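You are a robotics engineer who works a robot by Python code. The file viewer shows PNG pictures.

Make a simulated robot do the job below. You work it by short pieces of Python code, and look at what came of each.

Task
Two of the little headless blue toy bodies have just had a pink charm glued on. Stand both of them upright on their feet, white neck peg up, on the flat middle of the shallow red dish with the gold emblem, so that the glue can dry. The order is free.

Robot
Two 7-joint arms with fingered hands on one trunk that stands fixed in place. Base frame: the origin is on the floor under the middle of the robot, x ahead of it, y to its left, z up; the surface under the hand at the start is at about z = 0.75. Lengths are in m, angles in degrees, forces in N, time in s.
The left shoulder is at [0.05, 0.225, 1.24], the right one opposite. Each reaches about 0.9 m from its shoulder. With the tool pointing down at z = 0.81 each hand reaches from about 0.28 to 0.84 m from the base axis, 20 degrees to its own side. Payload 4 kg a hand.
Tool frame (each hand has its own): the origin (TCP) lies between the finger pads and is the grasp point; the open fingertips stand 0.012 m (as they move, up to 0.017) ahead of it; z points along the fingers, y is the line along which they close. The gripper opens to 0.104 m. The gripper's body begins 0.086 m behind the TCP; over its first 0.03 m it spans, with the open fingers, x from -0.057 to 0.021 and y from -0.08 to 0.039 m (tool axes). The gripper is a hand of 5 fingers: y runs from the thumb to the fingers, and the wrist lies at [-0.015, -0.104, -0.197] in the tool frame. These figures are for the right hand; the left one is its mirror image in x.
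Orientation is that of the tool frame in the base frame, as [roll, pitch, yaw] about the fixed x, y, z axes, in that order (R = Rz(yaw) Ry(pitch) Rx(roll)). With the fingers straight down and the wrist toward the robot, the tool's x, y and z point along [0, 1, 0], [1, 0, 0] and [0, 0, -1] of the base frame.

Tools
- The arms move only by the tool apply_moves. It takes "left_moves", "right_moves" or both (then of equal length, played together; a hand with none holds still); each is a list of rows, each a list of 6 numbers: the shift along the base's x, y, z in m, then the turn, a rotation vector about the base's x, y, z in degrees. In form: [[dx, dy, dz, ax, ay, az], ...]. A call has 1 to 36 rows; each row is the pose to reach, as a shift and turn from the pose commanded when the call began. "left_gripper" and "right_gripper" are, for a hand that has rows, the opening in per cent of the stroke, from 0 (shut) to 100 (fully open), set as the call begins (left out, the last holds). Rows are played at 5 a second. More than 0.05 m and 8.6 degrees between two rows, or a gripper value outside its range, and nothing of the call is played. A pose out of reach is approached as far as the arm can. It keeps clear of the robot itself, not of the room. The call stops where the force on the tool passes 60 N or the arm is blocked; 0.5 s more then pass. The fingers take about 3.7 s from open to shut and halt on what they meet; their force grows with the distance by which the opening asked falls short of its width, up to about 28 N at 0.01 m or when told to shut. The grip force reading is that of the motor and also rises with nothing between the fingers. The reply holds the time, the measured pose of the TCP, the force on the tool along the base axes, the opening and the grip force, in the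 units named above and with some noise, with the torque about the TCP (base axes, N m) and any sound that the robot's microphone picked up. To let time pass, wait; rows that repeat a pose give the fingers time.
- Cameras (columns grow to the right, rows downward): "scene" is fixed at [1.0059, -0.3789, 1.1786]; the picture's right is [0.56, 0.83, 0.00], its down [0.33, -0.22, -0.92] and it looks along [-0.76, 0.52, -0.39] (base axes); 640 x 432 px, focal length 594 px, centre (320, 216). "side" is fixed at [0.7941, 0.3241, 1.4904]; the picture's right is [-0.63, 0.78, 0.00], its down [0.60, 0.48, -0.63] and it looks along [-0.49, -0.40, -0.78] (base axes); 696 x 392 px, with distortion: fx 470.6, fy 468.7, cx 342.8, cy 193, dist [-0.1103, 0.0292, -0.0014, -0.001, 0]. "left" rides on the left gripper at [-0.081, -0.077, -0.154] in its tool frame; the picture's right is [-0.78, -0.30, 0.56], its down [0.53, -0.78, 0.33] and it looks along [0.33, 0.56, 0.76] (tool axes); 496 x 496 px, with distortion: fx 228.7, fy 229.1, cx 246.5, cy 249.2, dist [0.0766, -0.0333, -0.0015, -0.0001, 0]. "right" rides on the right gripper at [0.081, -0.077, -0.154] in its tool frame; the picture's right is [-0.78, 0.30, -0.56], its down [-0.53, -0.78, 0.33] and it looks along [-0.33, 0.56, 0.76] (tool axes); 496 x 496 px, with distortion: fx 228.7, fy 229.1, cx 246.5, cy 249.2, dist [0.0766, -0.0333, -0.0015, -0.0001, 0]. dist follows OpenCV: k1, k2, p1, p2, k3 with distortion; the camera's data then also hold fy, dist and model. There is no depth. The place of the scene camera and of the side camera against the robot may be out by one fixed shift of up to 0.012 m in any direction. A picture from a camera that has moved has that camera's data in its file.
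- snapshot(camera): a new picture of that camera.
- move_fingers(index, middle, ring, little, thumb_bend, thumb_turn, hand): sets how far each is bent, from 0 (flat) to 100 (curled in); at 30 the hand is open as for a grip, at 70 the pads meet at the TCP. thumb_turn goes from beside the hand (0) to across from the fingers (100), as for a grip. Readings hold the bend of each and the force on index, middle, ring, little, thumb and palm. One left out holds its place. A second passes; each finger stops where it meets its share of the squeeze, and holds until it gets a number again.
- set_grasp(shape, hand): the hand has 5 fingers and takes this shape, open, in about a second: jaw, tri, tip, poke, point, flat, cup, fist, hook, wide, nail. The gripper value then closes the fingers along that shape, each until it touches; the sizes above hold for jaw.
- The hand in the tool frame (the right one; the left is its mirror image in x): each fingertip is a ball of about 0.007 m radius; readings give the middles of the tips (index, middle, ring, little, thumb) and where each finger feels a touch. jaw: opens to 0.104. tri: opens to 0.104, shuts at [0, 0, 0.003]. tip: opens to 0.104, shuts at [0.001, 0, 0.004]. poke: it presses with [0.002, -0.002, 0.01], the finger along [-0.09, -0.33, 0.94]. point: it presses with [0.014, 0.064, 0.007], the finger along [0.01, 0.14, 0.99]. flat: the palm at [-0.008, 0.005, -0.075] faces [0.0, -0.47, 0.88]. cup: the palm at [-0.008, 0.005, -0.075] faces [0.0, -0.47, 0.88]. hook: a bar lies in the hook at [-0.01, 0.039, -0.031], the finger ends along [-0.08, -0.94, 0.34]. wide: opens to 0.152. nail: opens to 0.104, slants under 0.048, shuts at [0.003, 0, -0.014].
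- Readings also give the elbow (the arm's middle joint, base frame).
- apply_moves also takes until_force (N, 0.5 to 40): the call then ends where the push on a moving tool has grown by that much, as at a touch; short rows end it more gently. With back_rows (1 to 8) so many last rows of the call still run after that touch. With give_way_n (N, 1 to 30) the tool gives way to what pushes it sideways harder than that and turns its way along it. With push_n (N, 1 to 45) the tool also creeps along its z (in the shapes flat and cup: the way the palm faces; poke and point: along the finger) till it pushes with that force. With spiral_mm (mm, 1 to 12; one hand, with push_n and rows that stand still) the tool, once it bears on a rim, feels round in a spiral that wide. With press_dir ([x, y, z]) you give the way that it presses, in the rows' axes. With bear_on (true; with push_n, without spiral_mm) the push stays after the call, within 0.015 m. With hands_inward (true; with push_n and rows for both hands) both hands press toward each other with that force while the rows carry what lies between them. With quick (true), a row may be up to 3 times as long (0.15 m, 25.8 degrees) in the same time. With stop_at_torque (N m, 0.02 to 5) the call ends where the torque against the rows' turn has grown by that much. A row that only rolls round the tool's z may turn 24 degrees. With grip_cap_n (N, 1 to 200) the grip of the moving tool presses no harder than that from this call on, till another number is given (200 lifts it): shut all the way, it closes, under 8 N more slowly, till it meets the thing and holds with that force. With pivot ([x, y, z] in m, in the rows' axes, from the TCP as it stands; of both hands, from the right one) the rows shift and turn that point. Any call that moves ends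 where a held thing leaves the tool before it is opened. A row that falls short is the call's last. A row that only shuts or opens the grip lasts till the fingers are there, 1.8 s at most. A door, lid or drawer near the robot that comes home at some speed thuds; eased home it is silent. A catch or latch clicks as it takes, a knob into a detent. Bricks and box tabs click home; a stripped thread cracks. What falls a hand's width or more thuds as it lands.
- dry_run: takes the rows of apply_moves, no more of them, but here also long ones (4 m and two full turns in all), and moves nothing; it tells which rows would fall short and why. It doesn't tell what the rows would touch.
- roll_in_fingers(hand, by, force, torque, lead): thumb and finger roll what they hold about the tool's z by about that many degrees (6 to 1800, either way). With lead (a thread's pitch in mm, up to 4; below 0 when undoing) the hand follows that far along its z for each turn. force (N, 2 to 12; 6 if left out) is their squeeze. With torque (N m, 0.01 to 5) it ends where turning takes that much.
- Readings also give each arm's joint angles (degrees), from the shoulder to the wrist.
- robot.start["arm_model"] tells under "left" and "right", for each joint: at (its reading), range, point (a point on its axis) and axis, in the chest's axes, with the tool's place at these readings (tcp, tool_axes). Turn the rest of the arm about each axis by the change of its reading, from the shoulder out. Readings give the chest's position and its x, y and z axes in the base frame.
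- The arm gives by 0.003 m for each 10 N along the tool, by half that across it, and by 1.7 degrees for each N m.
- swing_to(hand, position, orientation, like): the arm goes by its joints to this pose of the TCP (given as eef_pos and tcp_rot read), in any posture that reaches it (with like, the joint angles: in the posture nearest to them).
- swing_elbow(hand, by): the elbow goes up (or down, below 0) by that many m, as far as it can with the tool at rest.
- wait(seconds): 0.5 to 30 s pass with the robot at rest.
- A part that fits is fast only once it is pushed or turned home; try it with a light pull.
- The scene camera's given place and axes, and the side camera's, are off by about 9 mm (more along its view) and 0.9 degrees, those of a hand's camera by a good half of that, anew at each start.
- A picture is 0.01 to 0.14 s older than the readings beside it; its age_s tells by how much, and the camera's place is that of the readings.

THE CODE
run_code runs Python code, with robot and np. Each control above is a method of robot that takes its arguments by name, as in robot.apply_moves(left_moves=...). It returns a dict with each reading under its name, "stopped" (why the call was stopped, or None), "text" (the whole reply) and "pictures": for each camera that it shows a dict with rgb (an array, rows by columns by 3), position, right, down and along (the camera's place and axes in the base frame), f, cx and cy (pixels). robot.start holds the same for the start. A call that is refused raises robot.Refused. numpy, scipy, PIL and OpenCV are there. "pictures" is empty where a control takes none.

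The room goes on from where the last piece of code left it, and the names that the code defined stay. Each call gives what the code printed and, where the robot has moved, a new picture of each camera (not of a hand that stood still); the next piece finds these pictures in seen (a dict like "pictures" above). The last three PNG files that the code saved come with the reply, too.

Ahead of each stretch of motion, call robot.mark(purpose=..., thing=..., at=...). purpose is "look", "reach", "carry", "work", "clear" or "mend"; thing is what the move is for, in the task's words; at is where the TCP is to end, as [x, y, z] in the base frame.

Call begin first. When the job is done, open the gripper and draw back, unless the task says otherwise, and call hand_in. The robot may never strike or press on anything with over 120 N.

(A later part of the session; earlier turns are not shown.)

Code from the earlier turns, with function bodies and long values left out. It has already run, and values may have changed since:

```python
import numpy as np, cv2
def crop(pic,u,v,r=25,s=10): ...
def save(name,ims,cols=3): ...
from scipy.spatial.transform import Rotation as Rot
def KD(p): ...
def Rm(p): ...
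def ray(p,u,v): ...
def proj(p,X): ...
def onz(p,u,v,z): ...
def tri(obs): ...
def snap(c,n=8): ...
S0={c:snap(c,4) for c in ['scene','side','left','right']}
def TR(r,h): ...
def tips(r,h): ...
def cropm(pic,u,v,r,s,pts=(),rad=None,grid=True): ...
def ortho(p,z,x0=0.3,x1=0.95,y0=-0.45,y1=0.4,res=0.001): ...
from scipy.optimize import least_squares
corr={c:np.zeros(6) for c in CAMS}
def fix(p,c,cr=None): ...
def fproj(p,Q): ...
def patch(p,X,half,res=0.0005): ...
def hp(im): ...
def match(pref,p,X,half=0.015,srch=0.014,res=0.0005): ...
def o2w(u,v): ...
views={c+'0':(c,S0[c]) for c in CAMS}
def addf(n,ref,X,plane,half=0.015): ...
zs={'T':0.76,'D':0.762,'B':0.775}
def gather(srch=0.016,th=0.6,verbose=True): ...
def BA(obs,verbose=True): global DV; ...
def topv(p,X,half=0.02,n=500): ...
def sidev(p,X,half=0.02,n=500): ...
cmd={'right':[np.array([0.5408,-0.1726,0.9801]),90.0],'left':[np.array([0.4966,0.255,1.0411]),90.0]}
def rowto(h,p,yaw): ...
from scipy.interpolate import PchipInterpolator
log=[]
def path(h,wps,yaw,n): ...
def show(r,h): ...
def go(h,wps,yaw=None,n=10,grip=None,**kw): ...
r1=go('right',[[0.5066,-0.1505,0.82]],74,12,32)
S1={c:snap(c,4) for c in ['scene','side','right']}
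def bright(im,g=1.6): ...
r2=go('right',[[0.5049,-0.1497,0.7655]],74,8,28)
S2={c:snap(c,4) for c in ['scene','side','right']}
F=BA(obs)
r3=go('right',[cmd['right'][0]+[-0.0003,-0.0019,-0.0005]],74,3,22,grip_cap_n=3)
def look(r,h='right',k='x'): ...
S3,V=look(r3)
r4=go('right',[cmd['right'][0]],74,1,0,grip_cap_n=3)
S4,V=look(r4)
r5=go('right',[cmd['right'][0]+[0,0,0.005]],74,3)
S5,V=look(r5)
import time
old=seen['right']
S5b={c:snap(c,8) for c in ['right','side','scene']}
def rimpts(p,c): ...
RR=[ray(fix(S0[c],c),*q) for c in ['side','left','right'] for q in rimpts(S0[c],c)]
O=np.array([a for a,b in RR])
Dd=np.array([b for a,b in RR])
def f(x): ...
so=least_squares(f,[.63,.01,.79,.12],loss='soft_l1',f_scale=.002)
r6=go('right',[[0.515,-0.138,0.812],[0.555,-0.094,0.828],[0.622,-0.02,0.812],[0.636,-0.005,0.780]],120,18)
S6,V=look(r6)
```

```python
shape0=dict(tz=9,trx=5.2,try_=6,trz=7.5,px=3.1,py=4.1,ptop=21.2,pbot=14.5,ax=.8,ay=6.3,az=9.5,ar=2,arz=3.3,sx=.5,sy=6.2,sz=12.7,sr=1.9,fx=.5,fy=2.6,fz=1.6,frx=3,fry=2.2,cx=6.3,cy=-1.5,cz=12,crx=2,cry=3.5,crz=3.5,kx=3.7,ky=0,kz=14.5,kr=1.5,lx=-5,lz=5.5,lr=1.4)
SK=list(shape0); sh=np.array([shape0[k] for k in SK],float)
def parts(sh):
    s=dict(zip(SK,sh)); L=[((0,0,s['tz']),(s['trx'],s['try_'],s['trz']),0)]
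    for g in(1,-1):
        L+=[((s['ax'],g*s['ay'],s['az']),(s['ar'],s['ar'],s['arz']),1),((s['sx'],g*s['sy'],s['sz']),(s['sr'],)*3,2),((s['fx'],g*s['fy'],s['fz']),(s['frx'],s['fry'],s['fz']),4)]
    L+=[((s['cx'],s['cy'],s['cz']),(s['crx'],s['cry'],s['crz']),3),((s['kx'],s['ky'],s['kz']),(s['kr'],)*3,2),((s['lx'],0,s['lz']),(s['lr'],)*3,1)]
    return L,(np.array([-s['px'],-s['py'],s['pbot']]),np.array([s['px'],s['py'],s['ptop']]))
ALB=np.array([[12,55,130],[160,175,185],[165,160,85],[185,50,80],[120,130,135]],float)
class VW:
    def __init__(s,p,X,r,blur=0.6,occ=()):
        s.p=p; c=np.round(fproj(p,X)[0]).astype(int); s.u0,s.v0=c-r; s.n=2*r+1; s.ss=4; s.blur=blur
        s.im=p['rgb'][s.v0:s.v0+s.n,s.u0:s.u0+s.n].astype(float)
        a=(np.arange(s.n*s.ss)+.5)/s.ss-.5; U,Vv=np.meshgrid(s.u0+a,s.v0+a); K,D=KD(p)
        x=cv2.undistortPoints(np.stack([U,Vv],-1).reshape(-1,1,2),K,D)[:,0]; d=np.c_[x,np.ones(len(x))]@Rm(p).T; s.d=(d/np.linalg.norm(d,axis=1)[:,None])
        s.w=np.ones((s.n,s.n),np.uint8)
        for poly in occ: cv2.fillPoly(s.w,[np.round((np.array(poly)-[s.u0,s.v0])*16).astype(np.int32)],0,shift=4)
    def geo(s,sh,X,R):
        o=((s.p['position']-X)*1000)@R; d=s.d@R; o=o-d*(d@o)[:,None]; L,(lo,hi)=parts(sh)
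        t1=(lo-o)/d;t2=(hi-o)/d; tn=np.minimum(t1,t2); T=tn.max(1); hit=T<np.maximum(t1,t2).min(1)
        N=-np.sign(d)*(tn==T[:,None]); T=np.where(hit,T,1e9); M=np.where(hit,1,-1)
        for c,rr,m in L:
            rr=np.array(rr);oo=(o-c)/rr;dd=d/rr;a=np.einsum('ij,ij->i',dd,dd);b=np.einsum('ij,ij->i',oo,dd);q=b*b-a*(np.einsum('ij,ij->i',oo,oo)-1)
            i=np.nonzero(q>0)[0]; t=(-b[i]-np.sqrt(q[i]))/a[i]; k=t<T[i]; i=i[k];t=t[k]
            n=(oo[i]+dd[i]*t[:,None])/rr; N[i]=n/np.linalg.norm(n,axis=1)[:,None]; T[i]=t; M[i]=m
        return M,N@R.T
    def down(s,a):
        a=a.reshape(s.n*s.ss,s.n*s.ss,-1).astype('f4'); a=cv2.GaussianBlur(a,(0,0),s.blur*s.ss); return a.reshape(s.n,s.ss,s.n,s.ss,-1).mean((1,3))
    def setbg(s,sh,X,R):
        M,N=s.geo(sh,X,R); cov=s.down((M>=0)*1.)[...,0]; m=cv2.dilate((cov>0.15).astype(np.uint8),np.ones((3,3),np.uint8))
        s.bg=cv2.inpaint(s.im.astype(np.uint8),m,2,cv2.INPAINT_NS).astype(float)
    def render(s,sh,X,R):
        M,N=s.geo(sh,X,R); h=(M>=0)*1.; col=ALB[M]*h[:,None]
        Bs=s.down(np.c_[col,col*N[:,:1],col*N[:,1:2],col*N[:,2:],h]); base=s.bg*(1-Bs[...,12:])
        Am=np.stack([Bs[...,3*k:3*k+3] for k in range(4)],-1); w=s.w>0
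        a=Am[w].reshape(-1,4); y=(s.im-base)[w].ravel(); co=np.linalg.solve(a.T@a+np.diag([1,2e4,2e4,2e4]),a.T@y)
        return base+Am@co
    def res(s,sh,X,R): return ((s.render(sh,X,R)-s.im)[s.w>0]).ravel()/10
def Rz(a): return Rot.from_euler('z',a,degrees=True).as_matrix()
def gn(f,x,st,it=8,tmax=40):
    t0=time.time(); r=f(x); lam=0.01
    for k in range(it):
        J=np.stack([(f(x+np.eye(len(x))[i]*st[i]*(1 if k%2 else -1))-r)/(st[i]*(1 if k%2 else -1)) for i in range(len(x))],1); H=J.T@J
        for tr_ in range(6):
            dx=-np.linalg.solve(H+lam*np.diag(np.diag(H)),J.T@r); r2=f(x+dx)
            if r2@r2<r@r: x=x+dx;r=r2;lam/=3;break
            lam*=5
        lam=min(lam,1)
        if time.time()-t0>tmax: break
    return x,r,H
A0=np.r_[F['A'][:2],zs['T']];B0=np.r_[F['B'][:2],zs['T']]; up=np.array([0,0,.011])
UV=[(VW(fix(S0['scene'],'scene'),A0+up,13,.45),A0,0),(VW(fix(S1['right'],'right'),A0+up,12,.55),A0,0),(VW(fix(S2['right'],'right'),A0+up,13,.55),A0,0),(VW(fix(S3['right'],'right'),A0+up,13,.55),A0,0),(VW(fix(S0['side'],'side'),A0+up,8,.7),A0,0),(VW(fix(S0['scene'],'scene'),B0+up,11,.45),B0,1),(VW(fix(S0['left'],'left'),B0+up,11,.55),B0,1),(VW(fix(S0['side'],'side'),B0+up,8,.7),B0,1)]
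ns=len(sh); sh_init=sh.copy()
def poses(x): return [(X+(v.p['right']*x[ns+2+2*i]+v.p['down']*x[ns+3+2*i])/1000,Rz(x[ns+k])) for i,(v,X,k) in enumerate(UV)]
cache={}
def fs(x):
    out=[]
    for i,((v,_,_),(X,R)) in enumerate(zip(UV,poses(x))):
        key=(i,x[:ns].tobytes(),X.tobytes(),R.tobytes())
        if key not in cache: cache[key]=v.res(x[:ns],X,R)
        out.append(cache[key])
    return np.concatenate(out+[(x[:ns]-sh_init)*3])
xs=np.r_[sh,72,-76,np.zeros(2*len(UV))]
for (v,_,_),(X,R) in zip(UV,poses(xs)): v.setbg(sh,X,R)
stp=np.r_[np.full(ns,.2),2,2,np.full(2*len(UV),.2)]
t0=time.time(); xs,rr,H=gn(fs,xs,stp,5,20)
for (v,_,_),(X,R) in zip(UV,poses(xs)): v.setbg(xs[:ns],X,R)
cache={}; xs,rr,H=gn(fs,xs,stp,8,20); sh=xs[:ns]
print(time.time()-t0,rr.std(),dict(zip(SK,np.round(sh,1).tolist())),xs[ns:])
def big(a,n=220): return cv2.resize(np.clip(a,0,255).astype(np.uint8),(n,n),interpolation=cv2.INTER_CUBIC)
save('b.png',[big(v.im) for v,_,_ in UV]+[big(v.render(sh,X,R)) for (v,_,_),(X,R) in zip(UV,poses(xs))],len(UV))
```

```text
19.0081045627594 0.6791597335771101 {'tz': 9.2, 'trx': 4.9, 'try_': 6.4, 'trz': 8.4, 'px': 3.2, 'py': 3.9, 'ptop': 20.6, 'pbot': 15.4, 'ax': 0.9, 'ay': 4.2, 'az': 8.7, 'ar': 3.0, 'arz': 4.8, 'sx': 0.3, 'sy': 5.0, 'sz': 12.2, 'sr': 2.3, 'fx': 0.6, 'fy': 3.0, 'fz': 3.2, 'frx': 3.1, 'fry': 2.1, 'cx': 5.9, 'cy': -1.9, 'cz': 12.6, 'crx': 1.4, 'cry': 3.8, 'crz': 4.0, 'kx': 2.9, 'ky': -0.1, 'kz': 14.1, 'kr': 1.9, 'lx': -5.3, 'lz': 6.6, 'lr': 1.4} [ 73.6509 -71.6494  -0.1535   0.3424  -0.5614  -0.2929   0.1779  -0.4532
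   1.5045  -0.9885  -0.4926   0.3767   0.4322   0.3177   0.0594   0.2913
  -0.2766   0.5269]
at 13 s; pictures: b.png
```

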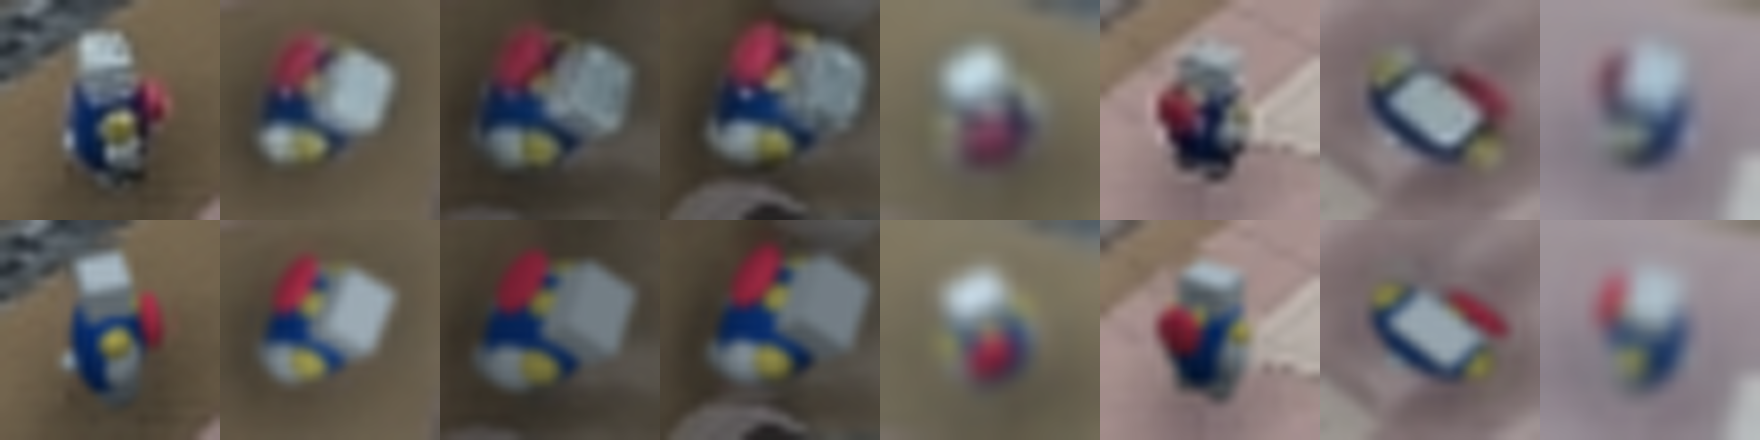

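```python
def fitpose(vs,C,R0,starts=((0,0,0),),it=8):
    # C: centre guess (10 mm over the feet)
    def ps(x):
        R=Rot.from_rotvec(np.radians(x[:3])).as_matrix()@R0
        return [(C+(v.p['right']*x[3+2*i]+v.p['down']*x[4+2*i])/1000-R[:,2]*.01,R) for i,v in enumerate(vs)]
    def f(x): return np.concatenate([v.res(sh,X,R) for v,(X,R) in zip(vs,ps(x))])
    best=None
    for s0 in starts:
        x=np.r_[s0,np.zeros(2*len(vs))].astype(float)
        for rep in range(2):
            for v,(X,R) in zip(vs,ps(x)): v.setbg(sh,X,R)
            x,r,H=gn(f,x,np.r_[1.5,1.5,1.5,np.full(2*len(vs),.2)],it)
        R=ps(x)[0][1]; print('rms %.3f'%r.std(),'up',R[:,2],'tilt %.1f'%np.degrees(np.arccos(R[2,2])),'yaw %.1f'%np.degrees(np.arctan2(R[1,0],R[0,0])),x[3:])
        if best is None or r.std()<best[0]: best=(r.std(),x)
    x=best[1]; PS=ps(x); R=PS[0][1]
    for v,(X,_) in zip(vs,PS): v.setbg(sh,X,R)
    Cc=tri([(v.p,*fproj(v.p,X+R[:,2]*.01)[0]) for v,(X,_) in zip(vs,PS)]) if len(vs)>1 else (PS[0][0]+R[:,2]*.01,0)
    print('centre',Cc)
    return R,Cc[0],[big(v.im,300) for v in vs]+[big(v.render(sh,X,R),300) for v,(X,_) in zip(vs,PS)]
views['right6']=('right',S6['right'])
obs=gather(0.005,0.75,False); F=BA(obs)
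p6,R6=TR(r6,'right'); V={c:fix(S6[c],c,corr[c]+DV.get(c+'6',0)) for c in S6}
C=tri([(V['scene'],414.5,365),(V['right'],243,281.5)])[0]; print(C)
thumb=[(225,289),(234,288.8),(238,288.3),(246,287.8),(252,289.5),(270,290),(270,310),(225,310)]
vr=VW(V['right'],C,13,.55,[thumb]); vsn=VW(V['scene'],C,11,.45,[[(390,340),(440,340),(440,380),(421,380),(420.5,362),(419,359),(416,360),(412,361),(409,361),(409,367),(390,367)]])
vsd=VW(V['side'],C,7,.7,[[(230,290),(244.5,290),(244.5,308),(247,310),(247,320),(230,320)]])
sts=[(0,0,0),(-5,10,10),(8,10,0)]
Rb,Cb,ims=fitpose([vr],C,Rz(120),sts)
Rb,Cb,ims=fitpose([vr,vsn,vsd],C,Rz(120),sts); print('up in tool',Rb[:,2]@R6,'centre in tool',(Cb-p6)@R6)
save('b.png',ims)
for S,r in((S4,r4),(S5,r5)):
    p,R=TR(r,'right'); q=fix(S['right'],'right'); Cq=onz(q,243.3,282,p[2]-.005)
    Rq,_,_=fitpose([VW(q,Cq,13,.55,[thumb])],Cq,Rz(74)); print('up in tool',Rq[:,2]@R)
```

```text
scene [ 2.373   5.1966 -9.839 ] [-0.0481 -0.3216 -0.0089]
side [-2.7969  3.4494 -2.782 ] [-0.4079  0.2966  0.1753]
left [-0.5759  0.5176  7.3235] [ 0.086   0.4031 -0.1114]
right [ -1.1075   3.2241 -11.54  ] [-0.3665 -0.03   -0.21  ]
{'T': np.float64(0.7502472238343163), 'D': np.float64(0.7533175414390861), 'B': np.float64(0.7693117739884126)} sd [0.002  0.0019 0.0019] dz 0.0005697800040632142 rms px 0.12274160734984946
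extra [-0.2  0.1  0.2 -0.2 -0.1 -0.2 -0.1 -0.2  0.2  0.7  0.3 -0.1  0.  -0.1]
anch [ 0.2  0.2  0.1 -0.7  0.  -0.7  1.1  0.7 -0.   0.1 -0.1 -0.1  0.1 -0.1
  0.2 -0.  -0.5 -0.5 -0.5 -0.7 -0.4 -2.2 -1.2  0.2 -0.7  0.2 -0.3 -2.6
  0.5 -0.3  0.1 -0.6 -0.4  0.3  0.6 -0.2 -0.3 -0.1  0.1  0.2  0.4  0.4]
A [ 0.505  -0.1512  0.7717] [0.0008 0.0007 0.002 ]
B [0.4265 0.1392 0.7709] [0.0008 0.0008 0.0021]
[ 0.6359 -0.0029  0.775 ]
rms 0.901 up [0.1763 0.0687 0.9819] tilt 10.9 yaw 109.6 [0.5338 0.0598]
rms 0.899 up [0.1752 0.0686 0.9821] tilt 10.8 yaw 109.7 [0.5538 0.0575]
rms 0.898 up [0.1722 0.0679 0.9827] tilt 10.7 yaw 109.1 [0.5512 0.0495]
centre (array([ 0.6362, -0.0032,  0.7753]), 0)
rms 0.847 up [0.1883 0.065  0.98  ] tilt 11.5 yaw 108.8 [ 0.5188  0.1417 -0.5172 -1.5592  0.5746 -0.8113]
rms 0.848 up [0.1981 0.0614 0.9782] tilt 12.0 yaw 109.1 [ 0.4604  0.1312 -0.5202 -1.5759  0.7485 -0.8208]
rms 0.848 up [0.1893 0.0563 0.9803] tilt 11.4 yaw 109.0 [ 0.498   0.085  -0.5251 -1.5538  0.8976 -0.6944]
centre (array([ 0.6352, -0.0028,  0.7763]), [np.float64(0.00028673359487010853), np.float64(0.00016386665983460824), np.float64(0.0003622796398181195)])
up in tool [-0.0338  0.1957 -0.9801] centre in tool [0.0023 0.0026 0.0046]
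rms 0.901 up [ 0.1641 -0.0314  0.9859] tilt 9.6 yaw 63.4 [0.9756 0.634 ]
centre (array([ 0.5078, -0.1518,  0.7607]), 0)
up in tool [ 0.015   0.1682 -0.9856]
rms 0.870 up [ 0.206  -0.046   0.9775] tilt 12.2 yaw 64.6 [0.4216 1.2982]
centre (array([ 0.5066, -0.1513,  0.7649]), 0)
up in tool [ 0.0143  0.2124 -0.9771]
at 13 s; pictures: b.png
```

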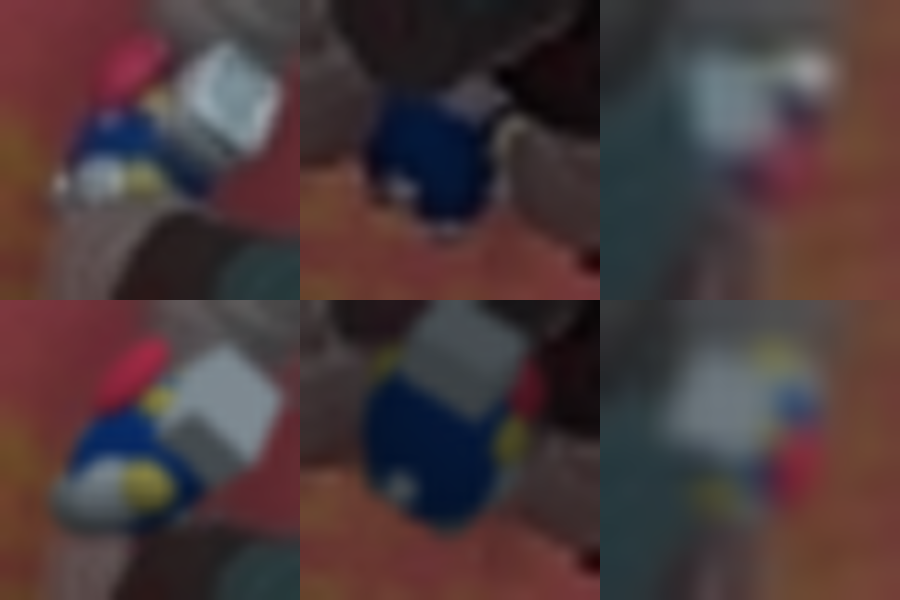

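```python
def Ry(yaw): return Rot.from_euler('xyz',[180,0,yaw],degrees=True)
for h in cmd: cmd[h][1]=Ry(cmd[h][1])
def path(h,wps,Rt,n,rot0=0.0):
    P=np.vstack([cmd[h][0]]+[np.array(w,float) for w in wps]); d=np.r_[0,np.cumsum(np.linalg.norm(np.diff(P,axis=0),axis=1)+1e-6)]; d/=d[-1]
    t=np.arange(1,n+1)/n; s=t*t*(3-2*t); Q=PchipInterpolator(d,P)(s); rv=np.degrees((Rt*cmd[h][1].inv()).as_rotvec())
    return [[float(v) for v in np.r_[q-cmd[h][0],rv*np.clip((k-rot0)/(1-rot0),0,1)]] for q,k in zip(Q,s)]
def go(h,wps,Rt=None,n=10,grip=None,rot0=0.0,**kw):
    Rt=cmd[h][1] if Rt is None else Rt
    a={h+'_moves':path(h,wps,Rt,n,rot0)}
    if grip is not None: a[h+'_gripper']=grip
    r=robot.apply_moves(**a,**kw); cmd[h]=[np.array(wps[-1],float),Rt]
    if r['stopped']: cmd[h]=[np.array(r[h+'_eef_pos']),Rot.from_matrix(TR(r,h)[1])]
    log.append(r); show(r,h); return r
ax=np.cross(Rb[:,2],[0,0,1]); ax/=np.linalg.norm(ax)
Rt=Rot.from_rotvec(ax*np.radians(7.5))*cmd['right'][1]
r7=go('right',[[0.636,-0.005,0.768]],Rt,8)
S7,V=look(r7)
```

```text
stopped None clock 14.8
right_eef_pos: [0.6365, -0.0059, 0.7685]
right_tcp_rot: [172.5, 1.4, 119.8]
right_wrist_force: [-0.2, -0.8, 0.4]
right_wrist_torque: [-0.01, 0.03, -0.01]
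right_grip_width: 0.0098
right_gripper_force: 3.4
right_shape: tip
right_bend: [65.0, 97.0, 98.0, 99.0, 67.0, 100.0]
right_finger forces: [2.5, 0.0, 0.1, 0.1, 2.5, 0.0]
right_fingertips: [[0.0004, 0.013, 0.0042], [-0.008, -0.0037, -0.0533], [-0.0254, -0.0061, -0.0607], [-0.0362, -0.0068, -0.0664], [-0.0003, -0.0125, 0.0027]]
right_touch: [[0.002, 0.007, 0.006], -, -, -, [0.0019, -0.0055, 0.0047]]
right_joint angles: [40.9, 14.6, -57.9, 70.6, 25.5, -43.7, 20.4]
right_elbow: [0.2818, -0.2952, 0.9884]
right joints allow a turn about the tool's z of: [80.0, -80.0]
tips [[ 0.648   0.0011  0.766 ]
 [ 0.6263 -0.0122  0.7642]] mid [ 0.6371 -0.0056  0.7651]
at 15 s; pictures: scene, right, side, a.png
```

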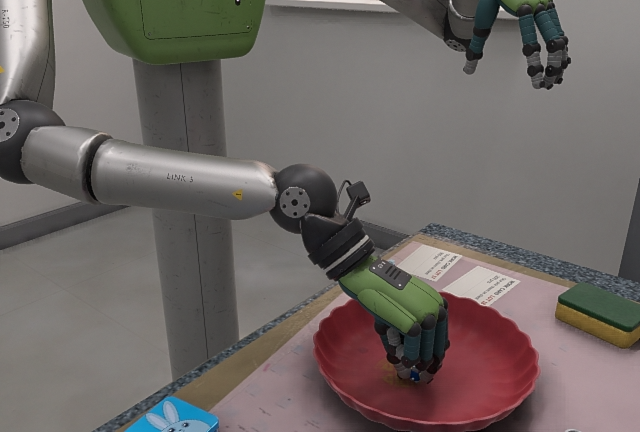

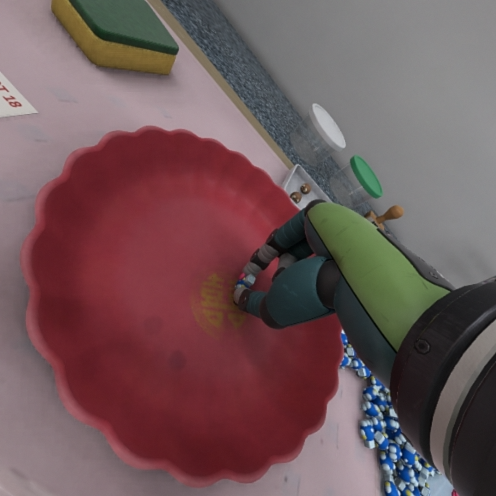

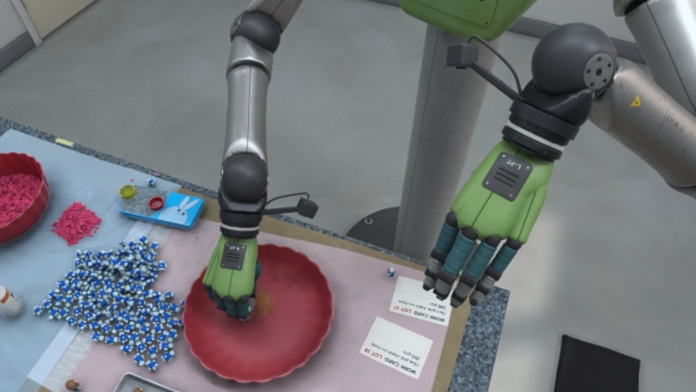

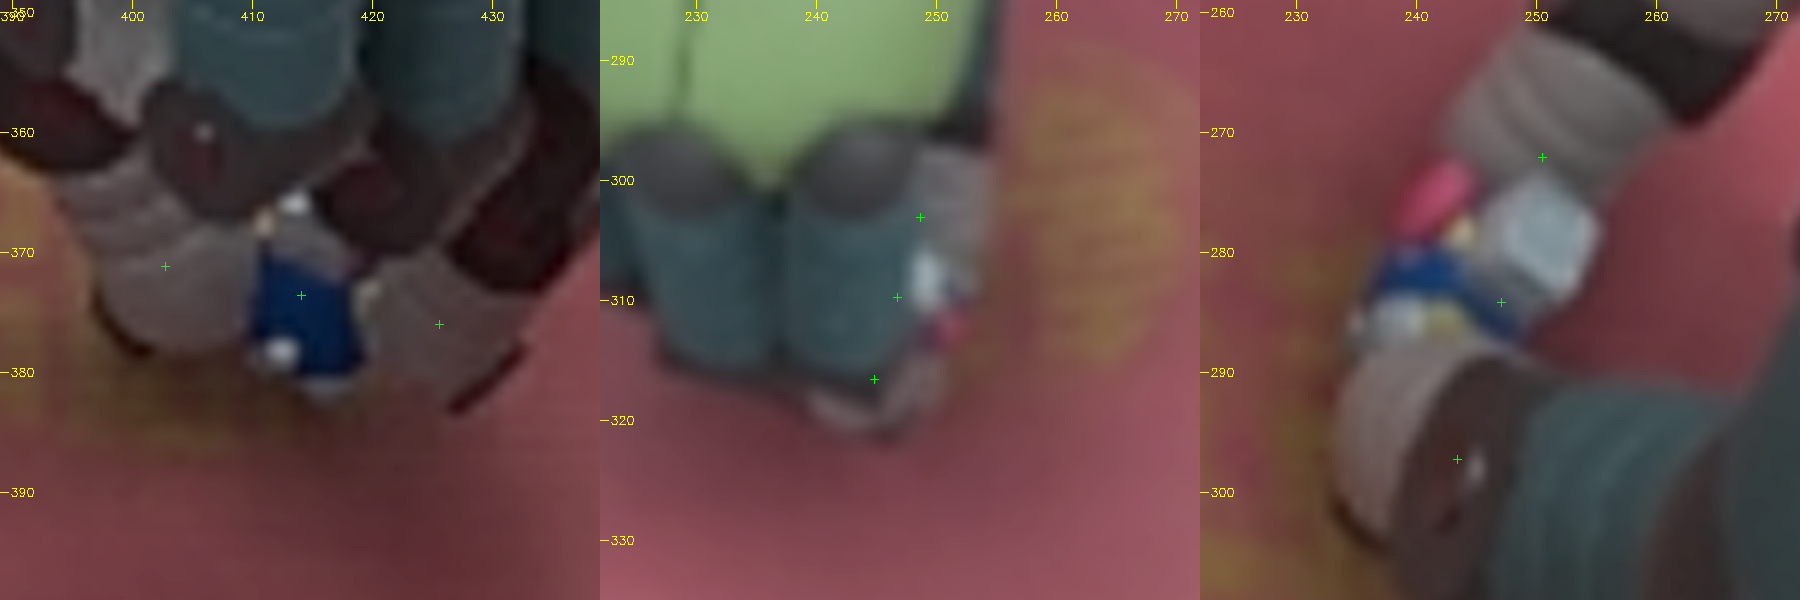

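```python
views['right7']=('right',S7['right'])
obs=gather(0.005,0.75,False); F=BA(obs,False); print(zs,DV['right7'])
p7,R7=TR(r7,'right'); V={c:fix(S7[c],c,corr[c]+DV.get(c+'7',0)) for c in S7}
C=tri([(V['scene'],414.3,374),(V['right'],243.3,281.5)])[0]; print(C)
vr=VW(V['right'],C,13,.55,[thumb]); vsn=VW(V['scene'],C,11,.45,[[(390,340),(440,340),(440,390),(421,390),(420.5,372),(418,369),(415,365),(412,365),(409,368),(409,378),(390,378)]])
Rb,Cb,ims=fitpose([vr,vsn],C,Rz(110),[(0,0,0),(0,4,0)]); print('up in tool',Rb[:,2]@R7,'centre in tool',(Cb-p7)@R7, 'feet over floor',Cb[2]-.01-zs['D'])
save('b.png',ims,2)
```

```text
{'T': np.float64(0.7502034302021782), 'D': np.float64(0.7532919108980276), 'B': np.float64(0.7693021556015026)} [-0.0001 -0.0002 -0.0001  0.     -0.0001  0.0002]
[ 0.6362 -0.0026  0.763 ]
rms 0.900 up [0.0243 0.0182 0.9995] tilt 1.7 yaw 110.2 [ 0.2975  0.0516 -0.5049 -0.2215]
rms 0.900 up [0.03   0.0125 0.9995] tilt 1.9 yaw 110.5 [ 0.2457  0.0332 -0.558  -0.2884]
centre (array([ 0.6359, -0.0029,  0.7634]), [np.float64(0.00020331506301923046), np.float64(0.00020331506301924258)])
up in tool [-0.0285  0.1623 -0.9863] centre in tool [0.0031 0.0003 0.0051] feet over floor 8.528017037745528e-05
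at 15 s; pictures: b.png
```

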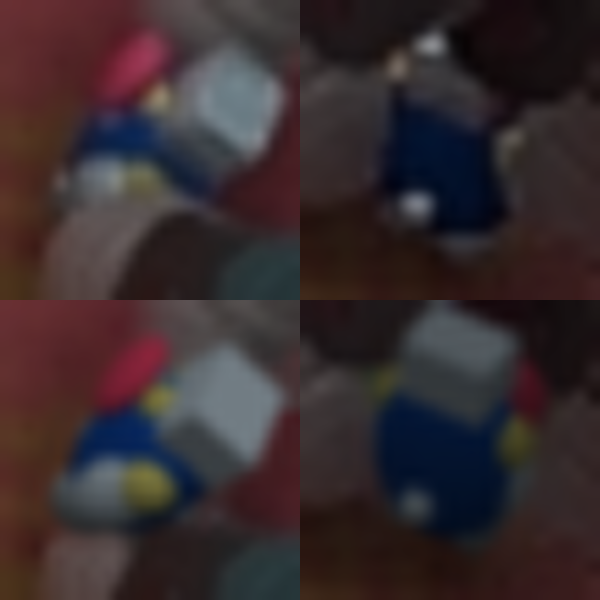

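```python
robot.mark(purpose='clear',thing='blue toy body with pink charm',at=[0.636,-0.005,0.768])
r8=go('right',[cmd['right'][0]],None,1,25)
S8,V=look(r8)
```

```text
stopped None clock 16.5
right_eef_pos: [0.6366, -0.0056, 0.7686]
right_tcp_rot: [172.5, 1.5, 119.9]
right_wrist_force: [0.4, 0.6, 0.7]
right_mean force: [0.04, 0.23, 0.08]
right_wrist_torque: [-0.01, -0.05, -0.04]
right_grip_width: 0.025
right_gripper_force: 0.1
right_shape: tip
right_bend: [59.0, 93.0, 95.0, 97.0, 60.0, 100.0]
right_finger forces: [0.0, 0.0, 0.0, 0.0, 0.0, 0.0]
right_fingertips: [[-0.0001, 0.0215, 0.0034], [-0.0097, -0.0041, -0.0482], [-0.0248, -0.0069, -0.0556], [-0.0367, -0.0083, -0.0623], [-0.0003, -0.0207, 0.0031]]
right_joint angles: [40.9, 14.5, -57.9, 70.6, 25.6, -43.7, 20.4]
right_elbow: [0.2816, -0.2938, 0.9903]
right joints allow a turn about the tool's z of: [80.0, -80.0]
tips [[ 0.6555  0.0051  0.768 ]
 [ 0.6194 -0.016   0.7628]] mid [ 0.6375 -0.0054  0.7654]
at 16 s; pictures: scene, right, side, a.png
```

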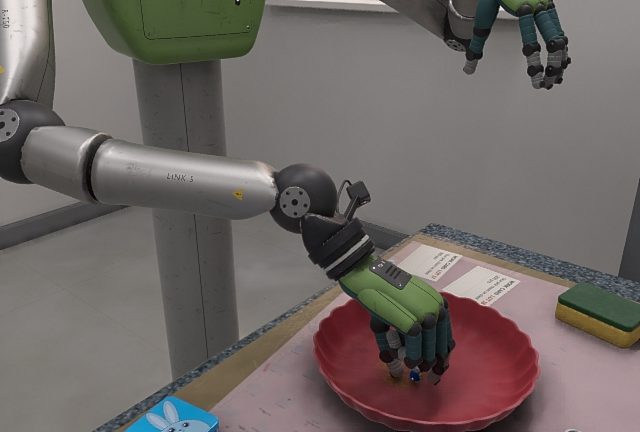

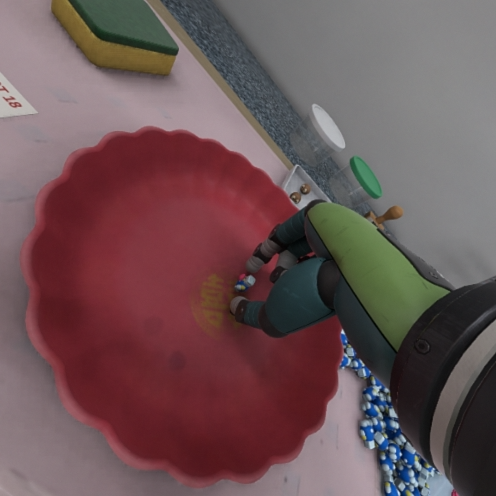

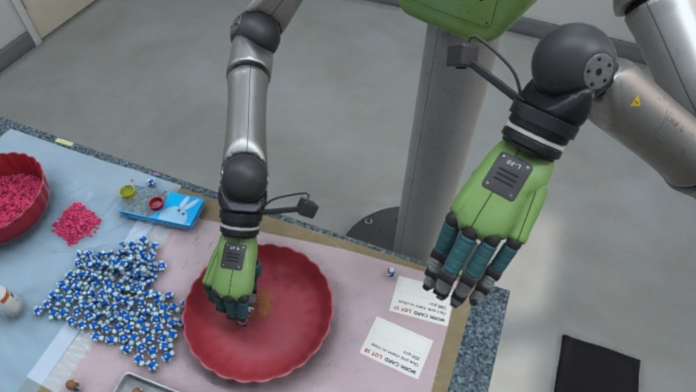

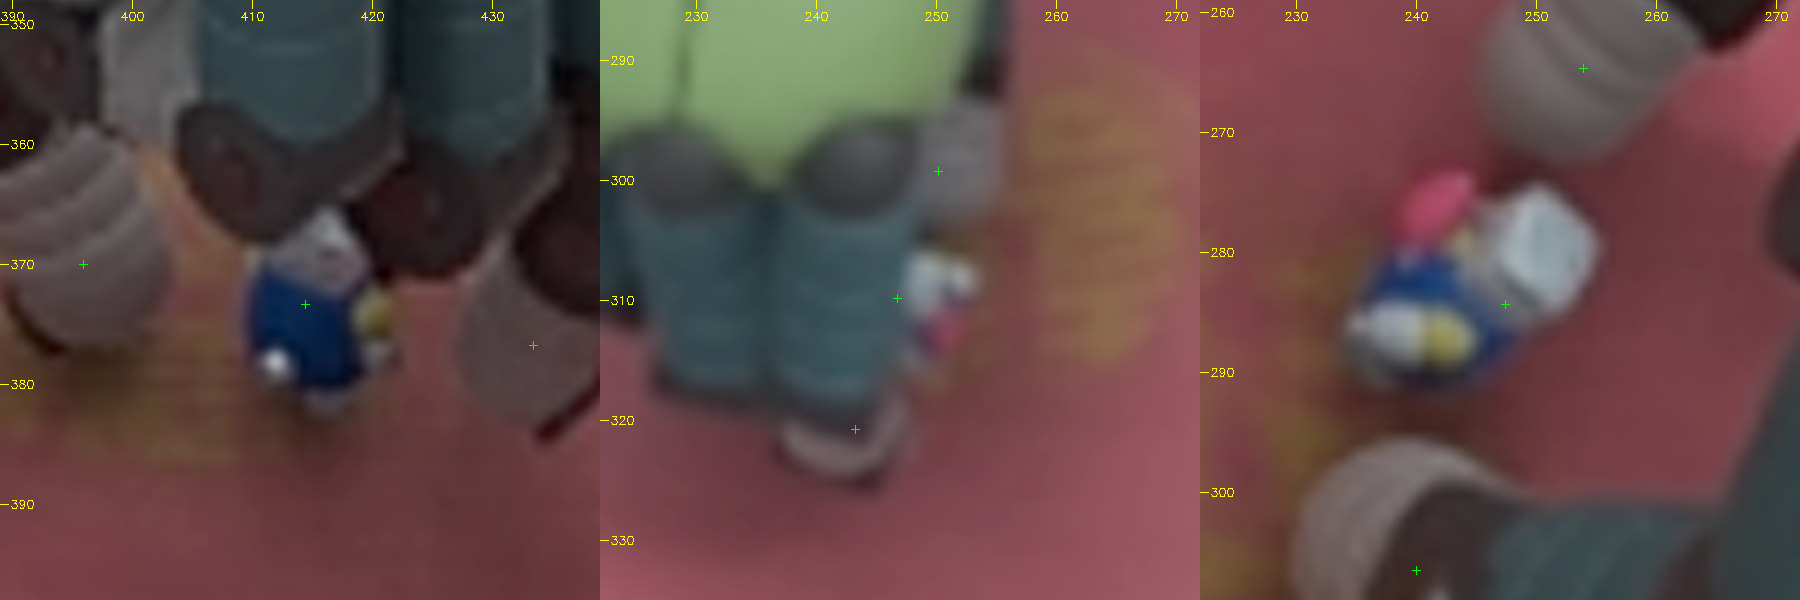

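```python
B=F['B'].copy(); print(B)
robot.mark(purpose='clear',thing='blue toy body with pink charm',at=[0.634,-0.006,0.80])
robot.mark(purpose='reach',thing='second blue toy body with pink charm',at=[0.426,0.139,0.764])
wps=[[0.635,-0.005,0.798],[0.61,0.012,0.825],[0.50,0.09,0.828],[0.436,0.132,0.812],[0.4255,0.139,0.790]]
rows=np.array(path('right',wps,Ry(107),20,0.1)); print(np.round(rows[:6],4), np.linalg.norm(np.diff(rows[:,:3],axis=0),axis=1).max())
print(robot.dry_run(right_moves=rows.tolist())['text'][:200])
r9=go('right',wps,Ry(107),20,None,0.1)
S9,V=look(r9)
```

```text
[0.4267 0.1391 0.7709]
[[-0.      0.      0.0025 -0.      0.     -0.    ]
 [-0.0001  0.      0.0096 -0.      0.     -0.    ]
 [-0.0004  0.      0.02   -0.      0.     -0.    ]
 [-0.0012  0.0001  0.0317 -0.0072  0.0326 -0.0577]
 [-0.0089  0.0051  0.0457 -0.1019  0.4586 -0.8113]
 [-0.0233  0.0151  0.0564 -0.2102  0.9457 -1.6732]] 0.02430676046909134
every row is in reach
right fingertips at the last pose, as now bent (base frame): [[0.446, 0.145, 0.786], [0.424, 0.129, 0.838], [0.426, 0.114, 0.846], [0.429, 0.101, 0.853], [0.405, 0.133, 0.787]]
stopped None clock 21.0
right_eef_pos: [0.4259, 0.1406, 0.7907]
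right_tcp_rot: [179.8, 0.1, 106.9]
right_wrist_force: [0.5, 0.2, 0.2]
right_wrist_torque: [-0.01, 0.01, -0.01]
right_grip_width: 0.025
right_gripper_force: 0.0
right_shape: tip
right_bend: [59.0, 93.0, 95.0, 96.0, 60.0, 100.0]
right_finger forces: [0.1, 0.1, 0.0, 0.0, 0.1, 0.0]
right_fingertips: [[-0.0001, 0.0215, 0.0034], [-0.0097, -0.0041, -0.0482], [-0.0244, -0.0064, -0.0548], [-0.0368, -0.0078, -0.0617], [-0.0003, -0.0207, 0.0031]]
right_joint angles: [27.0, 0.7, -67.5, 93.8, -4.1, -80.3, 53.4]
right_elbow: [0.2166, -0.211, 0.9336]
right joints allow a turn about the tool's z of: [20.0, -160.0]
tips [[0.4465 0.1468 0.7874]
 [0.4062 0.1343 0.7875]] mid [0.4264 0.1405 0.7875]
at 21 s; pictures: scene, right, side, a.png
```

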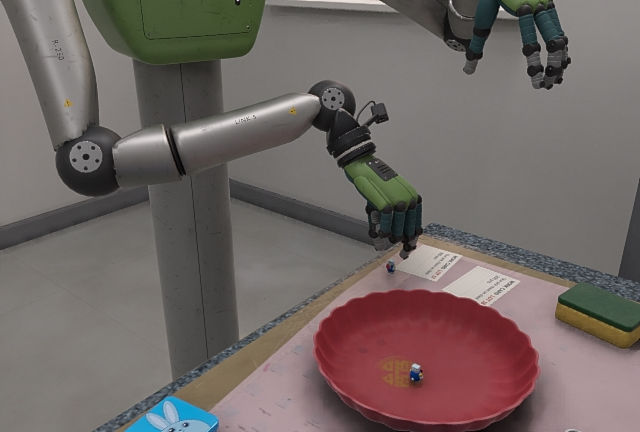

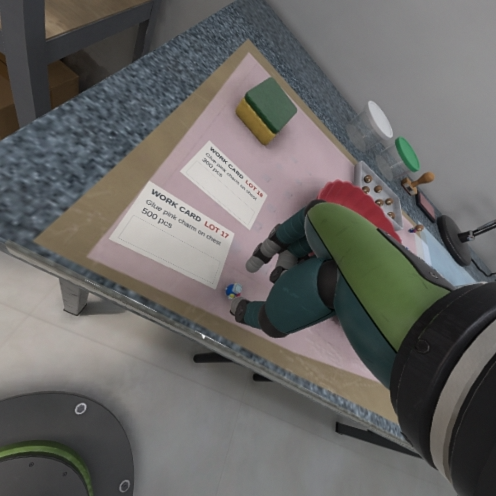

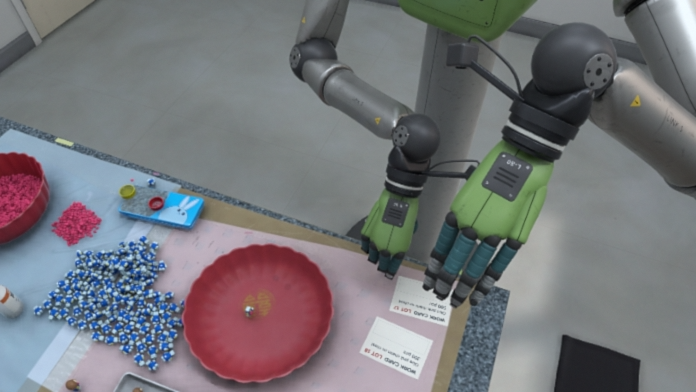

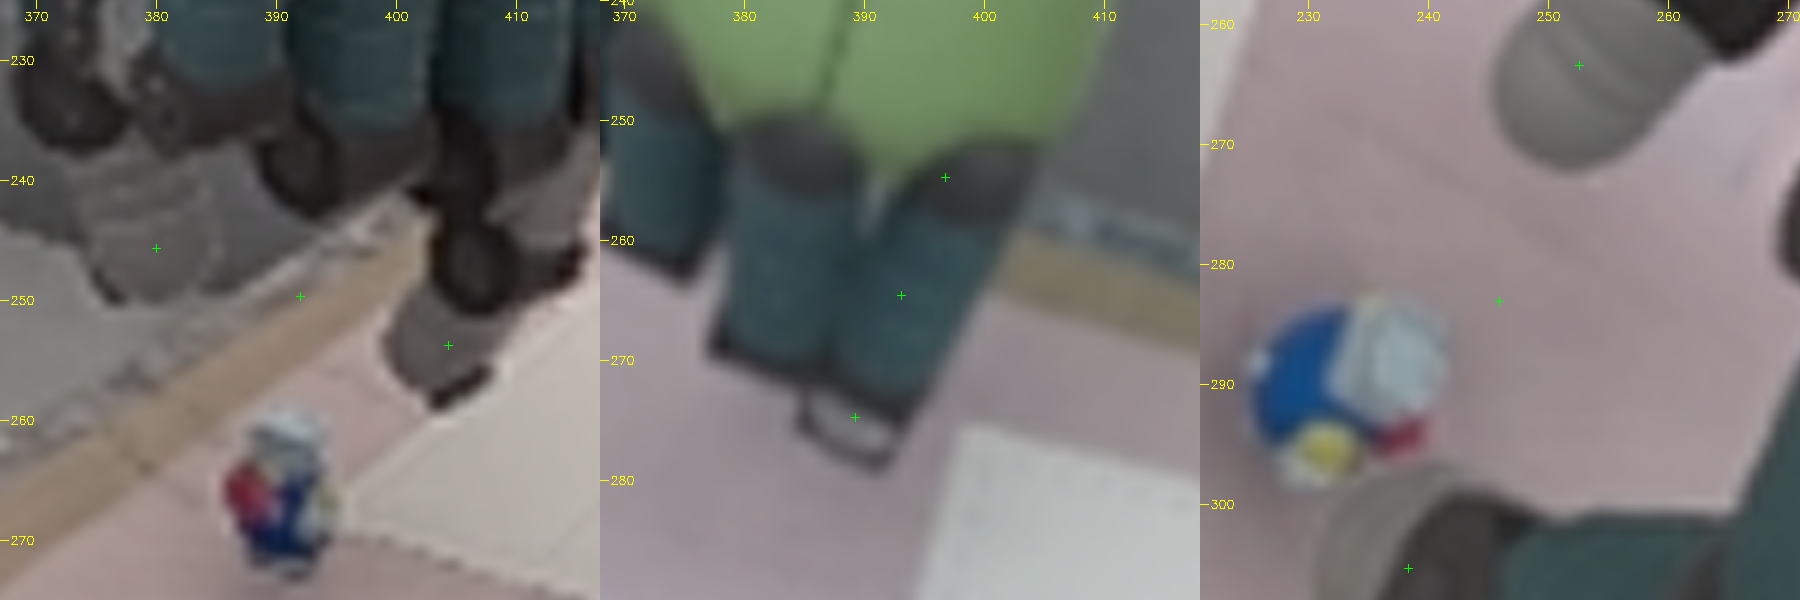

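```python
# mean mount of the hand camera in the tool frame
ms=[];Rs=[]
for S,r in((S1,r1),(S2,r2),(S3,r3),(S4,r4),(S5,r5),(S6,r6),(S7,r7),(S8,r8),(S9,r9)):
    p,R=TR(r,'right'); q=fix(S['right'],'right'); ms.append((q['position']-p)@R); Rs.append(R.T@Rm(q))
print(np.mean(ms,0),np.std(ms,0)); mp=np.mean(ms,0); mR=Rot.from_matrix(Rs).mean().as_matrix()
def hcam(S,r):
    p,R=TR(r,'right'); q=dict(S['right']); q['position']=p+R@mp; q['right'],q['down'],q['along']=(R@mR).T; return q
def intool(S,r,uv,zc,yaw,occ=(),starts=((0,0,0),)):
    p,R=TR(r,'right'); q=hcam(S,r); C=onz(q,*uv,zc)
    Rq,Cq,ims=fitpose([VW(q,C,13,.55,occ)],C,Rz(yaw),starts); px=fproj(q,Cq)[0]; Cq=onz(q,*px,zc)
    print('  px',px,'world',Cq,'tool',(Cq-p)@R); return Rq,Cq,ims
_=intool(S3,r3,(244.6,284),.7602,74); _=intool(S4,r4,(244,282),.7607,64,[thumb])
Rq,Cq,ims=intool(S9,r9,(232,290),.7602,-73,[[(229,305),(233,299),(237,296.5),(242,296),(250,299),(250,310)]]); save('b.png',ims,2)
views['right9']=('right',S9['right']); obs=gather(0.005,0.75,False); F=BA(obs,False); print(zs,F['B'],DV['right9'])
q=hcam(S9,r9); p,R=TR(r9,'right')
for uv,z in(((251.8,265.7),.0037),((239.3,305.3),.003)): print((onz(q,*uv,p[2]-z)-p)@R)
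```

```text
[ 0.084  -0.0857 -0.1608] [0.001  0.0009 0.0007]
rms 0.706 up [-0.0138 -0.0383  0.9992] tilt 2.3 yaw 76.4 [0.323  0.0241]
centre (array([ 0.5066, -0.1516,  0.7604]), 0)
  px [244.9656 284.0273] world [ 0.5066 -0.1517  0.7602] tool [0.0004 0.0013 0.0047]
rms 0.894 up [ 0.1853 -0.037   0.982 ] tilt 10.9 yaw 62.1 [0.3462 0.8069]
centre (array([ 0.5077, -0.1506,  0.7606]), 0)
  px [244.3911 282.9155] world [ 0.5077 -0.1506  0.7607] tool [0.0013 0.0019 0.0047]
rms 0.684 up [0.0254 0.0097 0.9996] tilt 1.6 yaw -72.4 [ 0.0569 -0.1274]
centre (array([0.4283, 0.1398, 0.7603]), 0)
  px [232.0587 289.8683] world [0.4284 0.1398 0.7602] tool [-0.0015  0.002   0.0305]
{'T': np.float64(0.7509209093728128), 'D': np.float64(0.7539203785572911), 'B': np.float64(0.7700643711337395)} [0.4275 0.1385 0.7715] [-0.     -0.0001 -0.0009  0.0003  0.0005  0.0013]
[0.0004 0.0207 0.0038]
[-0.0003 -0.0191  0.0029]
at 21 s; pictures: b.png
```

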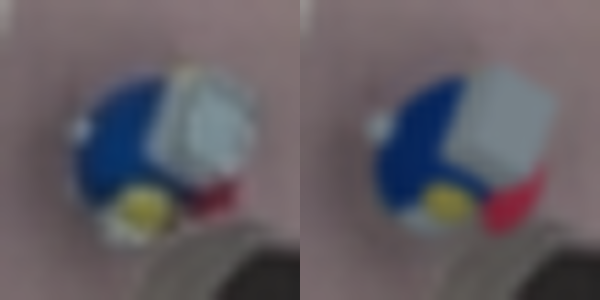

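```python
r10=go('right',[[0.4257,0.1384,0.7638]],None,6)
S10,V=look(r10)
Rq,Cq,ims=intool(S10,r10,(245,283),.7602,-73); save('b.png',ims,2)
```

```text
stopped None clock 22.6
right_eef_pos: [0.426, 0.1386, 0.7637]
right_tcp_rot: [179.8, 0.1, 106.9]
right_wrist_force: [0.1, 0.1, -0.5]
right_wrist_torque: [0.02, 0.02, 0.01]
right_grip_width: 0.025
right_gripper_force: 0.0
right_shape: tip
right_bend: [59.0, 93.0, 95.0, 96.0, 60.0, 100.0]
right_finger forces: [0.1, 0.1, 0.0, 0.0, 0.1, 0.0]
right_fingertips: [[-0.0001, 0.0215, 0.0034], [-0.0097, -0.0041, -0.0482], [-0.0244, -0.0064, -0.0548], [-0.0368, -0.0078, -0.0617], [-0.0003, -0.0207, 0.0031]]
right_joint angles: [26.5, 1.3, -69.0, 90.5, -4.8, -76.4, 55.1]
right_elbow: [0.2129, -0.2136, 0.9317]
right joints allow a turn about the tool's z of: [20.0, -150.0]
tips [[0.4466 0.1448 0.7604]
 [0.4063 0.1323 0.7605]] mid [0.4265 0.1385 0.7605]
rms 0.835 up [-0.0326  0.0019  0.9995] tilt 1.9 yaw -71.6 [1.3163 0.0246]
centre (array([0.4277, 0.1394, 0.7609]), 0)
  px [246.4966 283.0279] world [0.4282 0.1392 0.7602] tool [-0.0001  0.0023  0.0035]
at 23 s; pictures: scene, right, side, a.png, b.png
```

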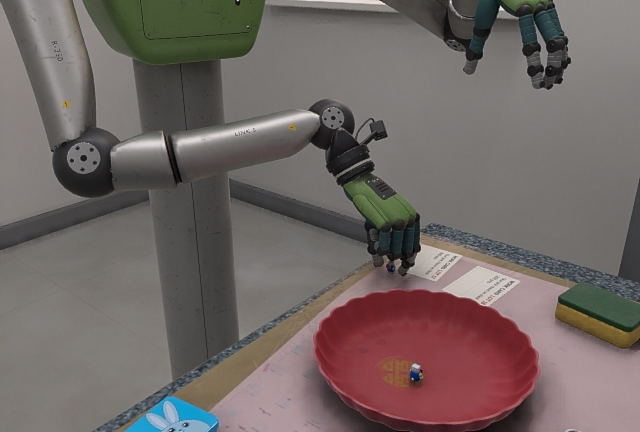

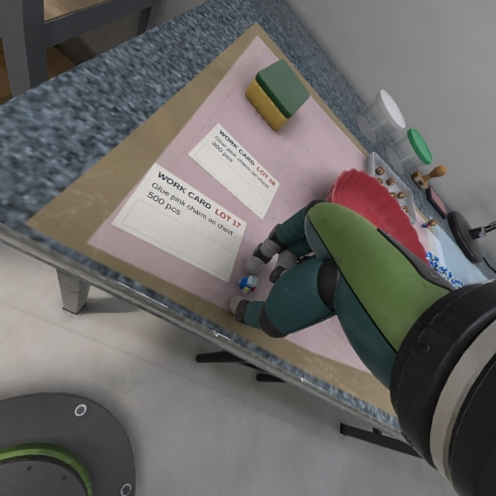

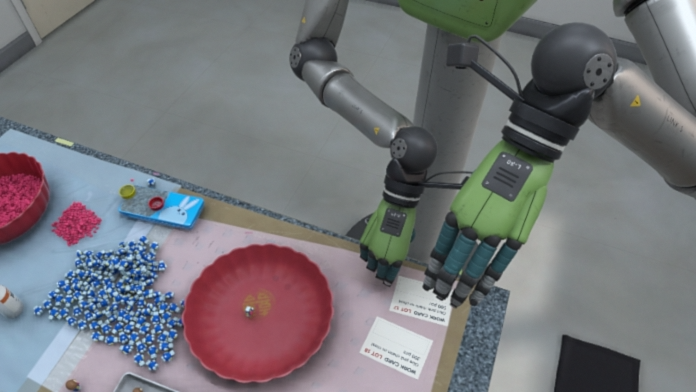

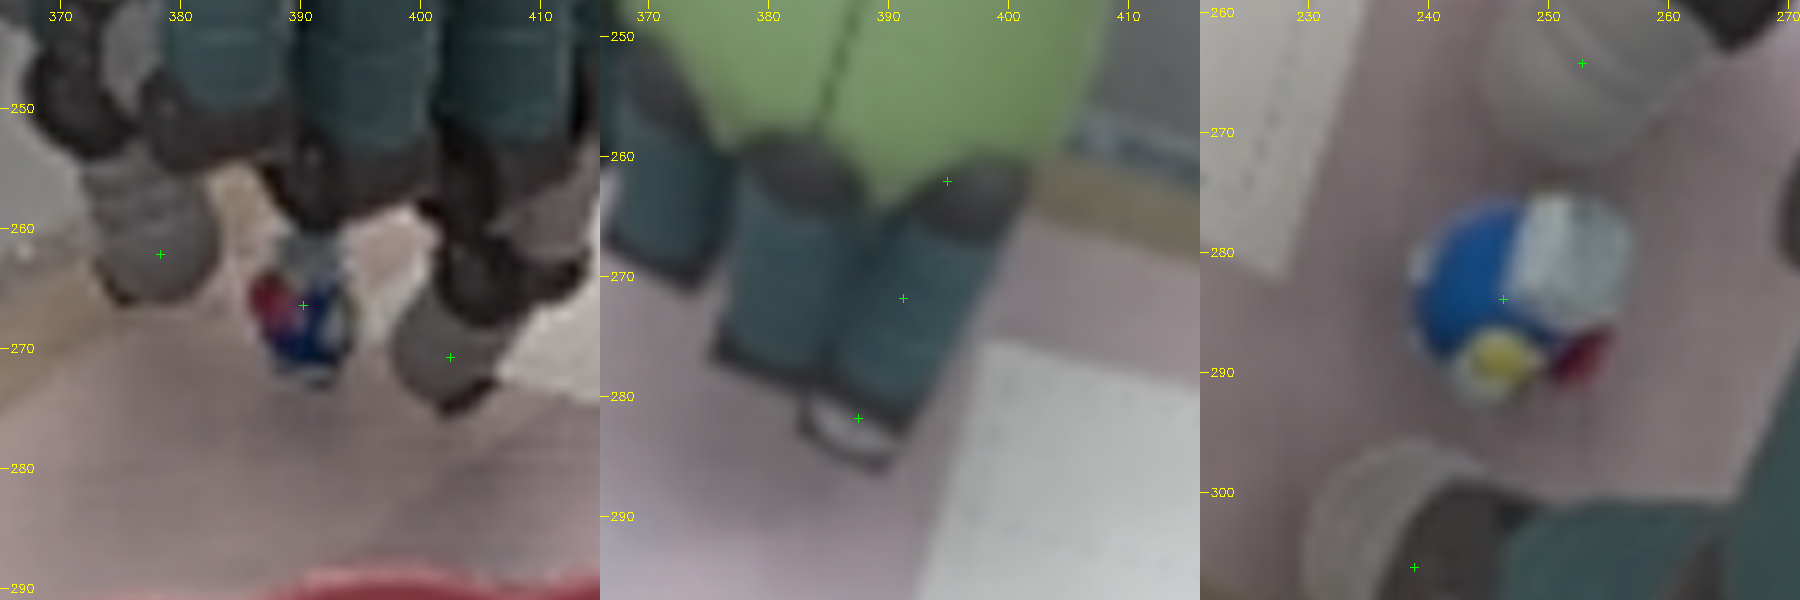

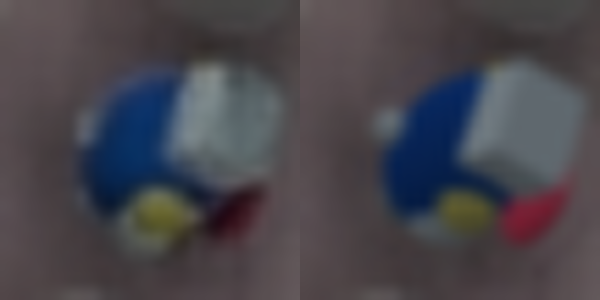

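```python
r11=go('right',[cmd['right'][0]],None,1,0,grip_cap_n=3)
S11,V=look(r11)
Rq,Cq,ims=intool(S11,r11,(246,283),.7602,-73,[thumb]); save('b.png',ims,2)
```

```text
stopped None clock 23.9
right_eef_pos: [0.4261, 0.1387, 0.7642]
right_tcp_rot: [179.8, 0.1, 106.9]
right_wrist_force: [0.7, 0.7, 1.6]
right_mean force: [0.03, 0.1, 0.35]
right_wrist_torque: [0.01, 0.0, 0.01]
right_grip_width: 0.0049
right_gripper_force: 3.1
right_shape: tip
right_bend: [64.0, 95.0, 97.0, 98.0, 66.0, 100.0]
right_finger forces: [4.2, 0.0, 0.0, 0.0, 3.9, 0.1]
right_fingertips: [[0.0003, 0.0116, 0.0052], [-0.0091, -0.0036, -0.0513], [-0.0258, -0.0067, -0.0592], [-0.0355, -0.0084, -0.0647], [0.0005, -0.0138, 0.0034]]
right_touch: [[0.0001, 0.0052, 0.0068], -, -, -, [-0.0008, -0.0062, 0.0057]]
right_joint angles: [26.5, 1.3, -68.9, 90.5, -4.8, -76.4, 55.1]
right_elbow: [0.2129, -0.2136, 0.9317]
right joints allow a turn about the tool's z of: [20.0, -150.0]
tips [[0.4371 0.1424 0.759 ]
 [0.4128 0.1352 0.7608]] mid [0.4249 0.1388 0.7599]
rms 0.536 up [-0.0606 -0.0372  0.9975] tilt 4.1 yaw -78.0 [0.8522 2.5447]
centre (array([0.4272, 0.137 , 0.7598]), 0)
  px [246.9631 285.8886] world [0.427  0.1372 0.7602] tool [-0.0017  0.0004  0.004 ]
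at 24 s; pictures: scene, right, side, a.png, b.png
```

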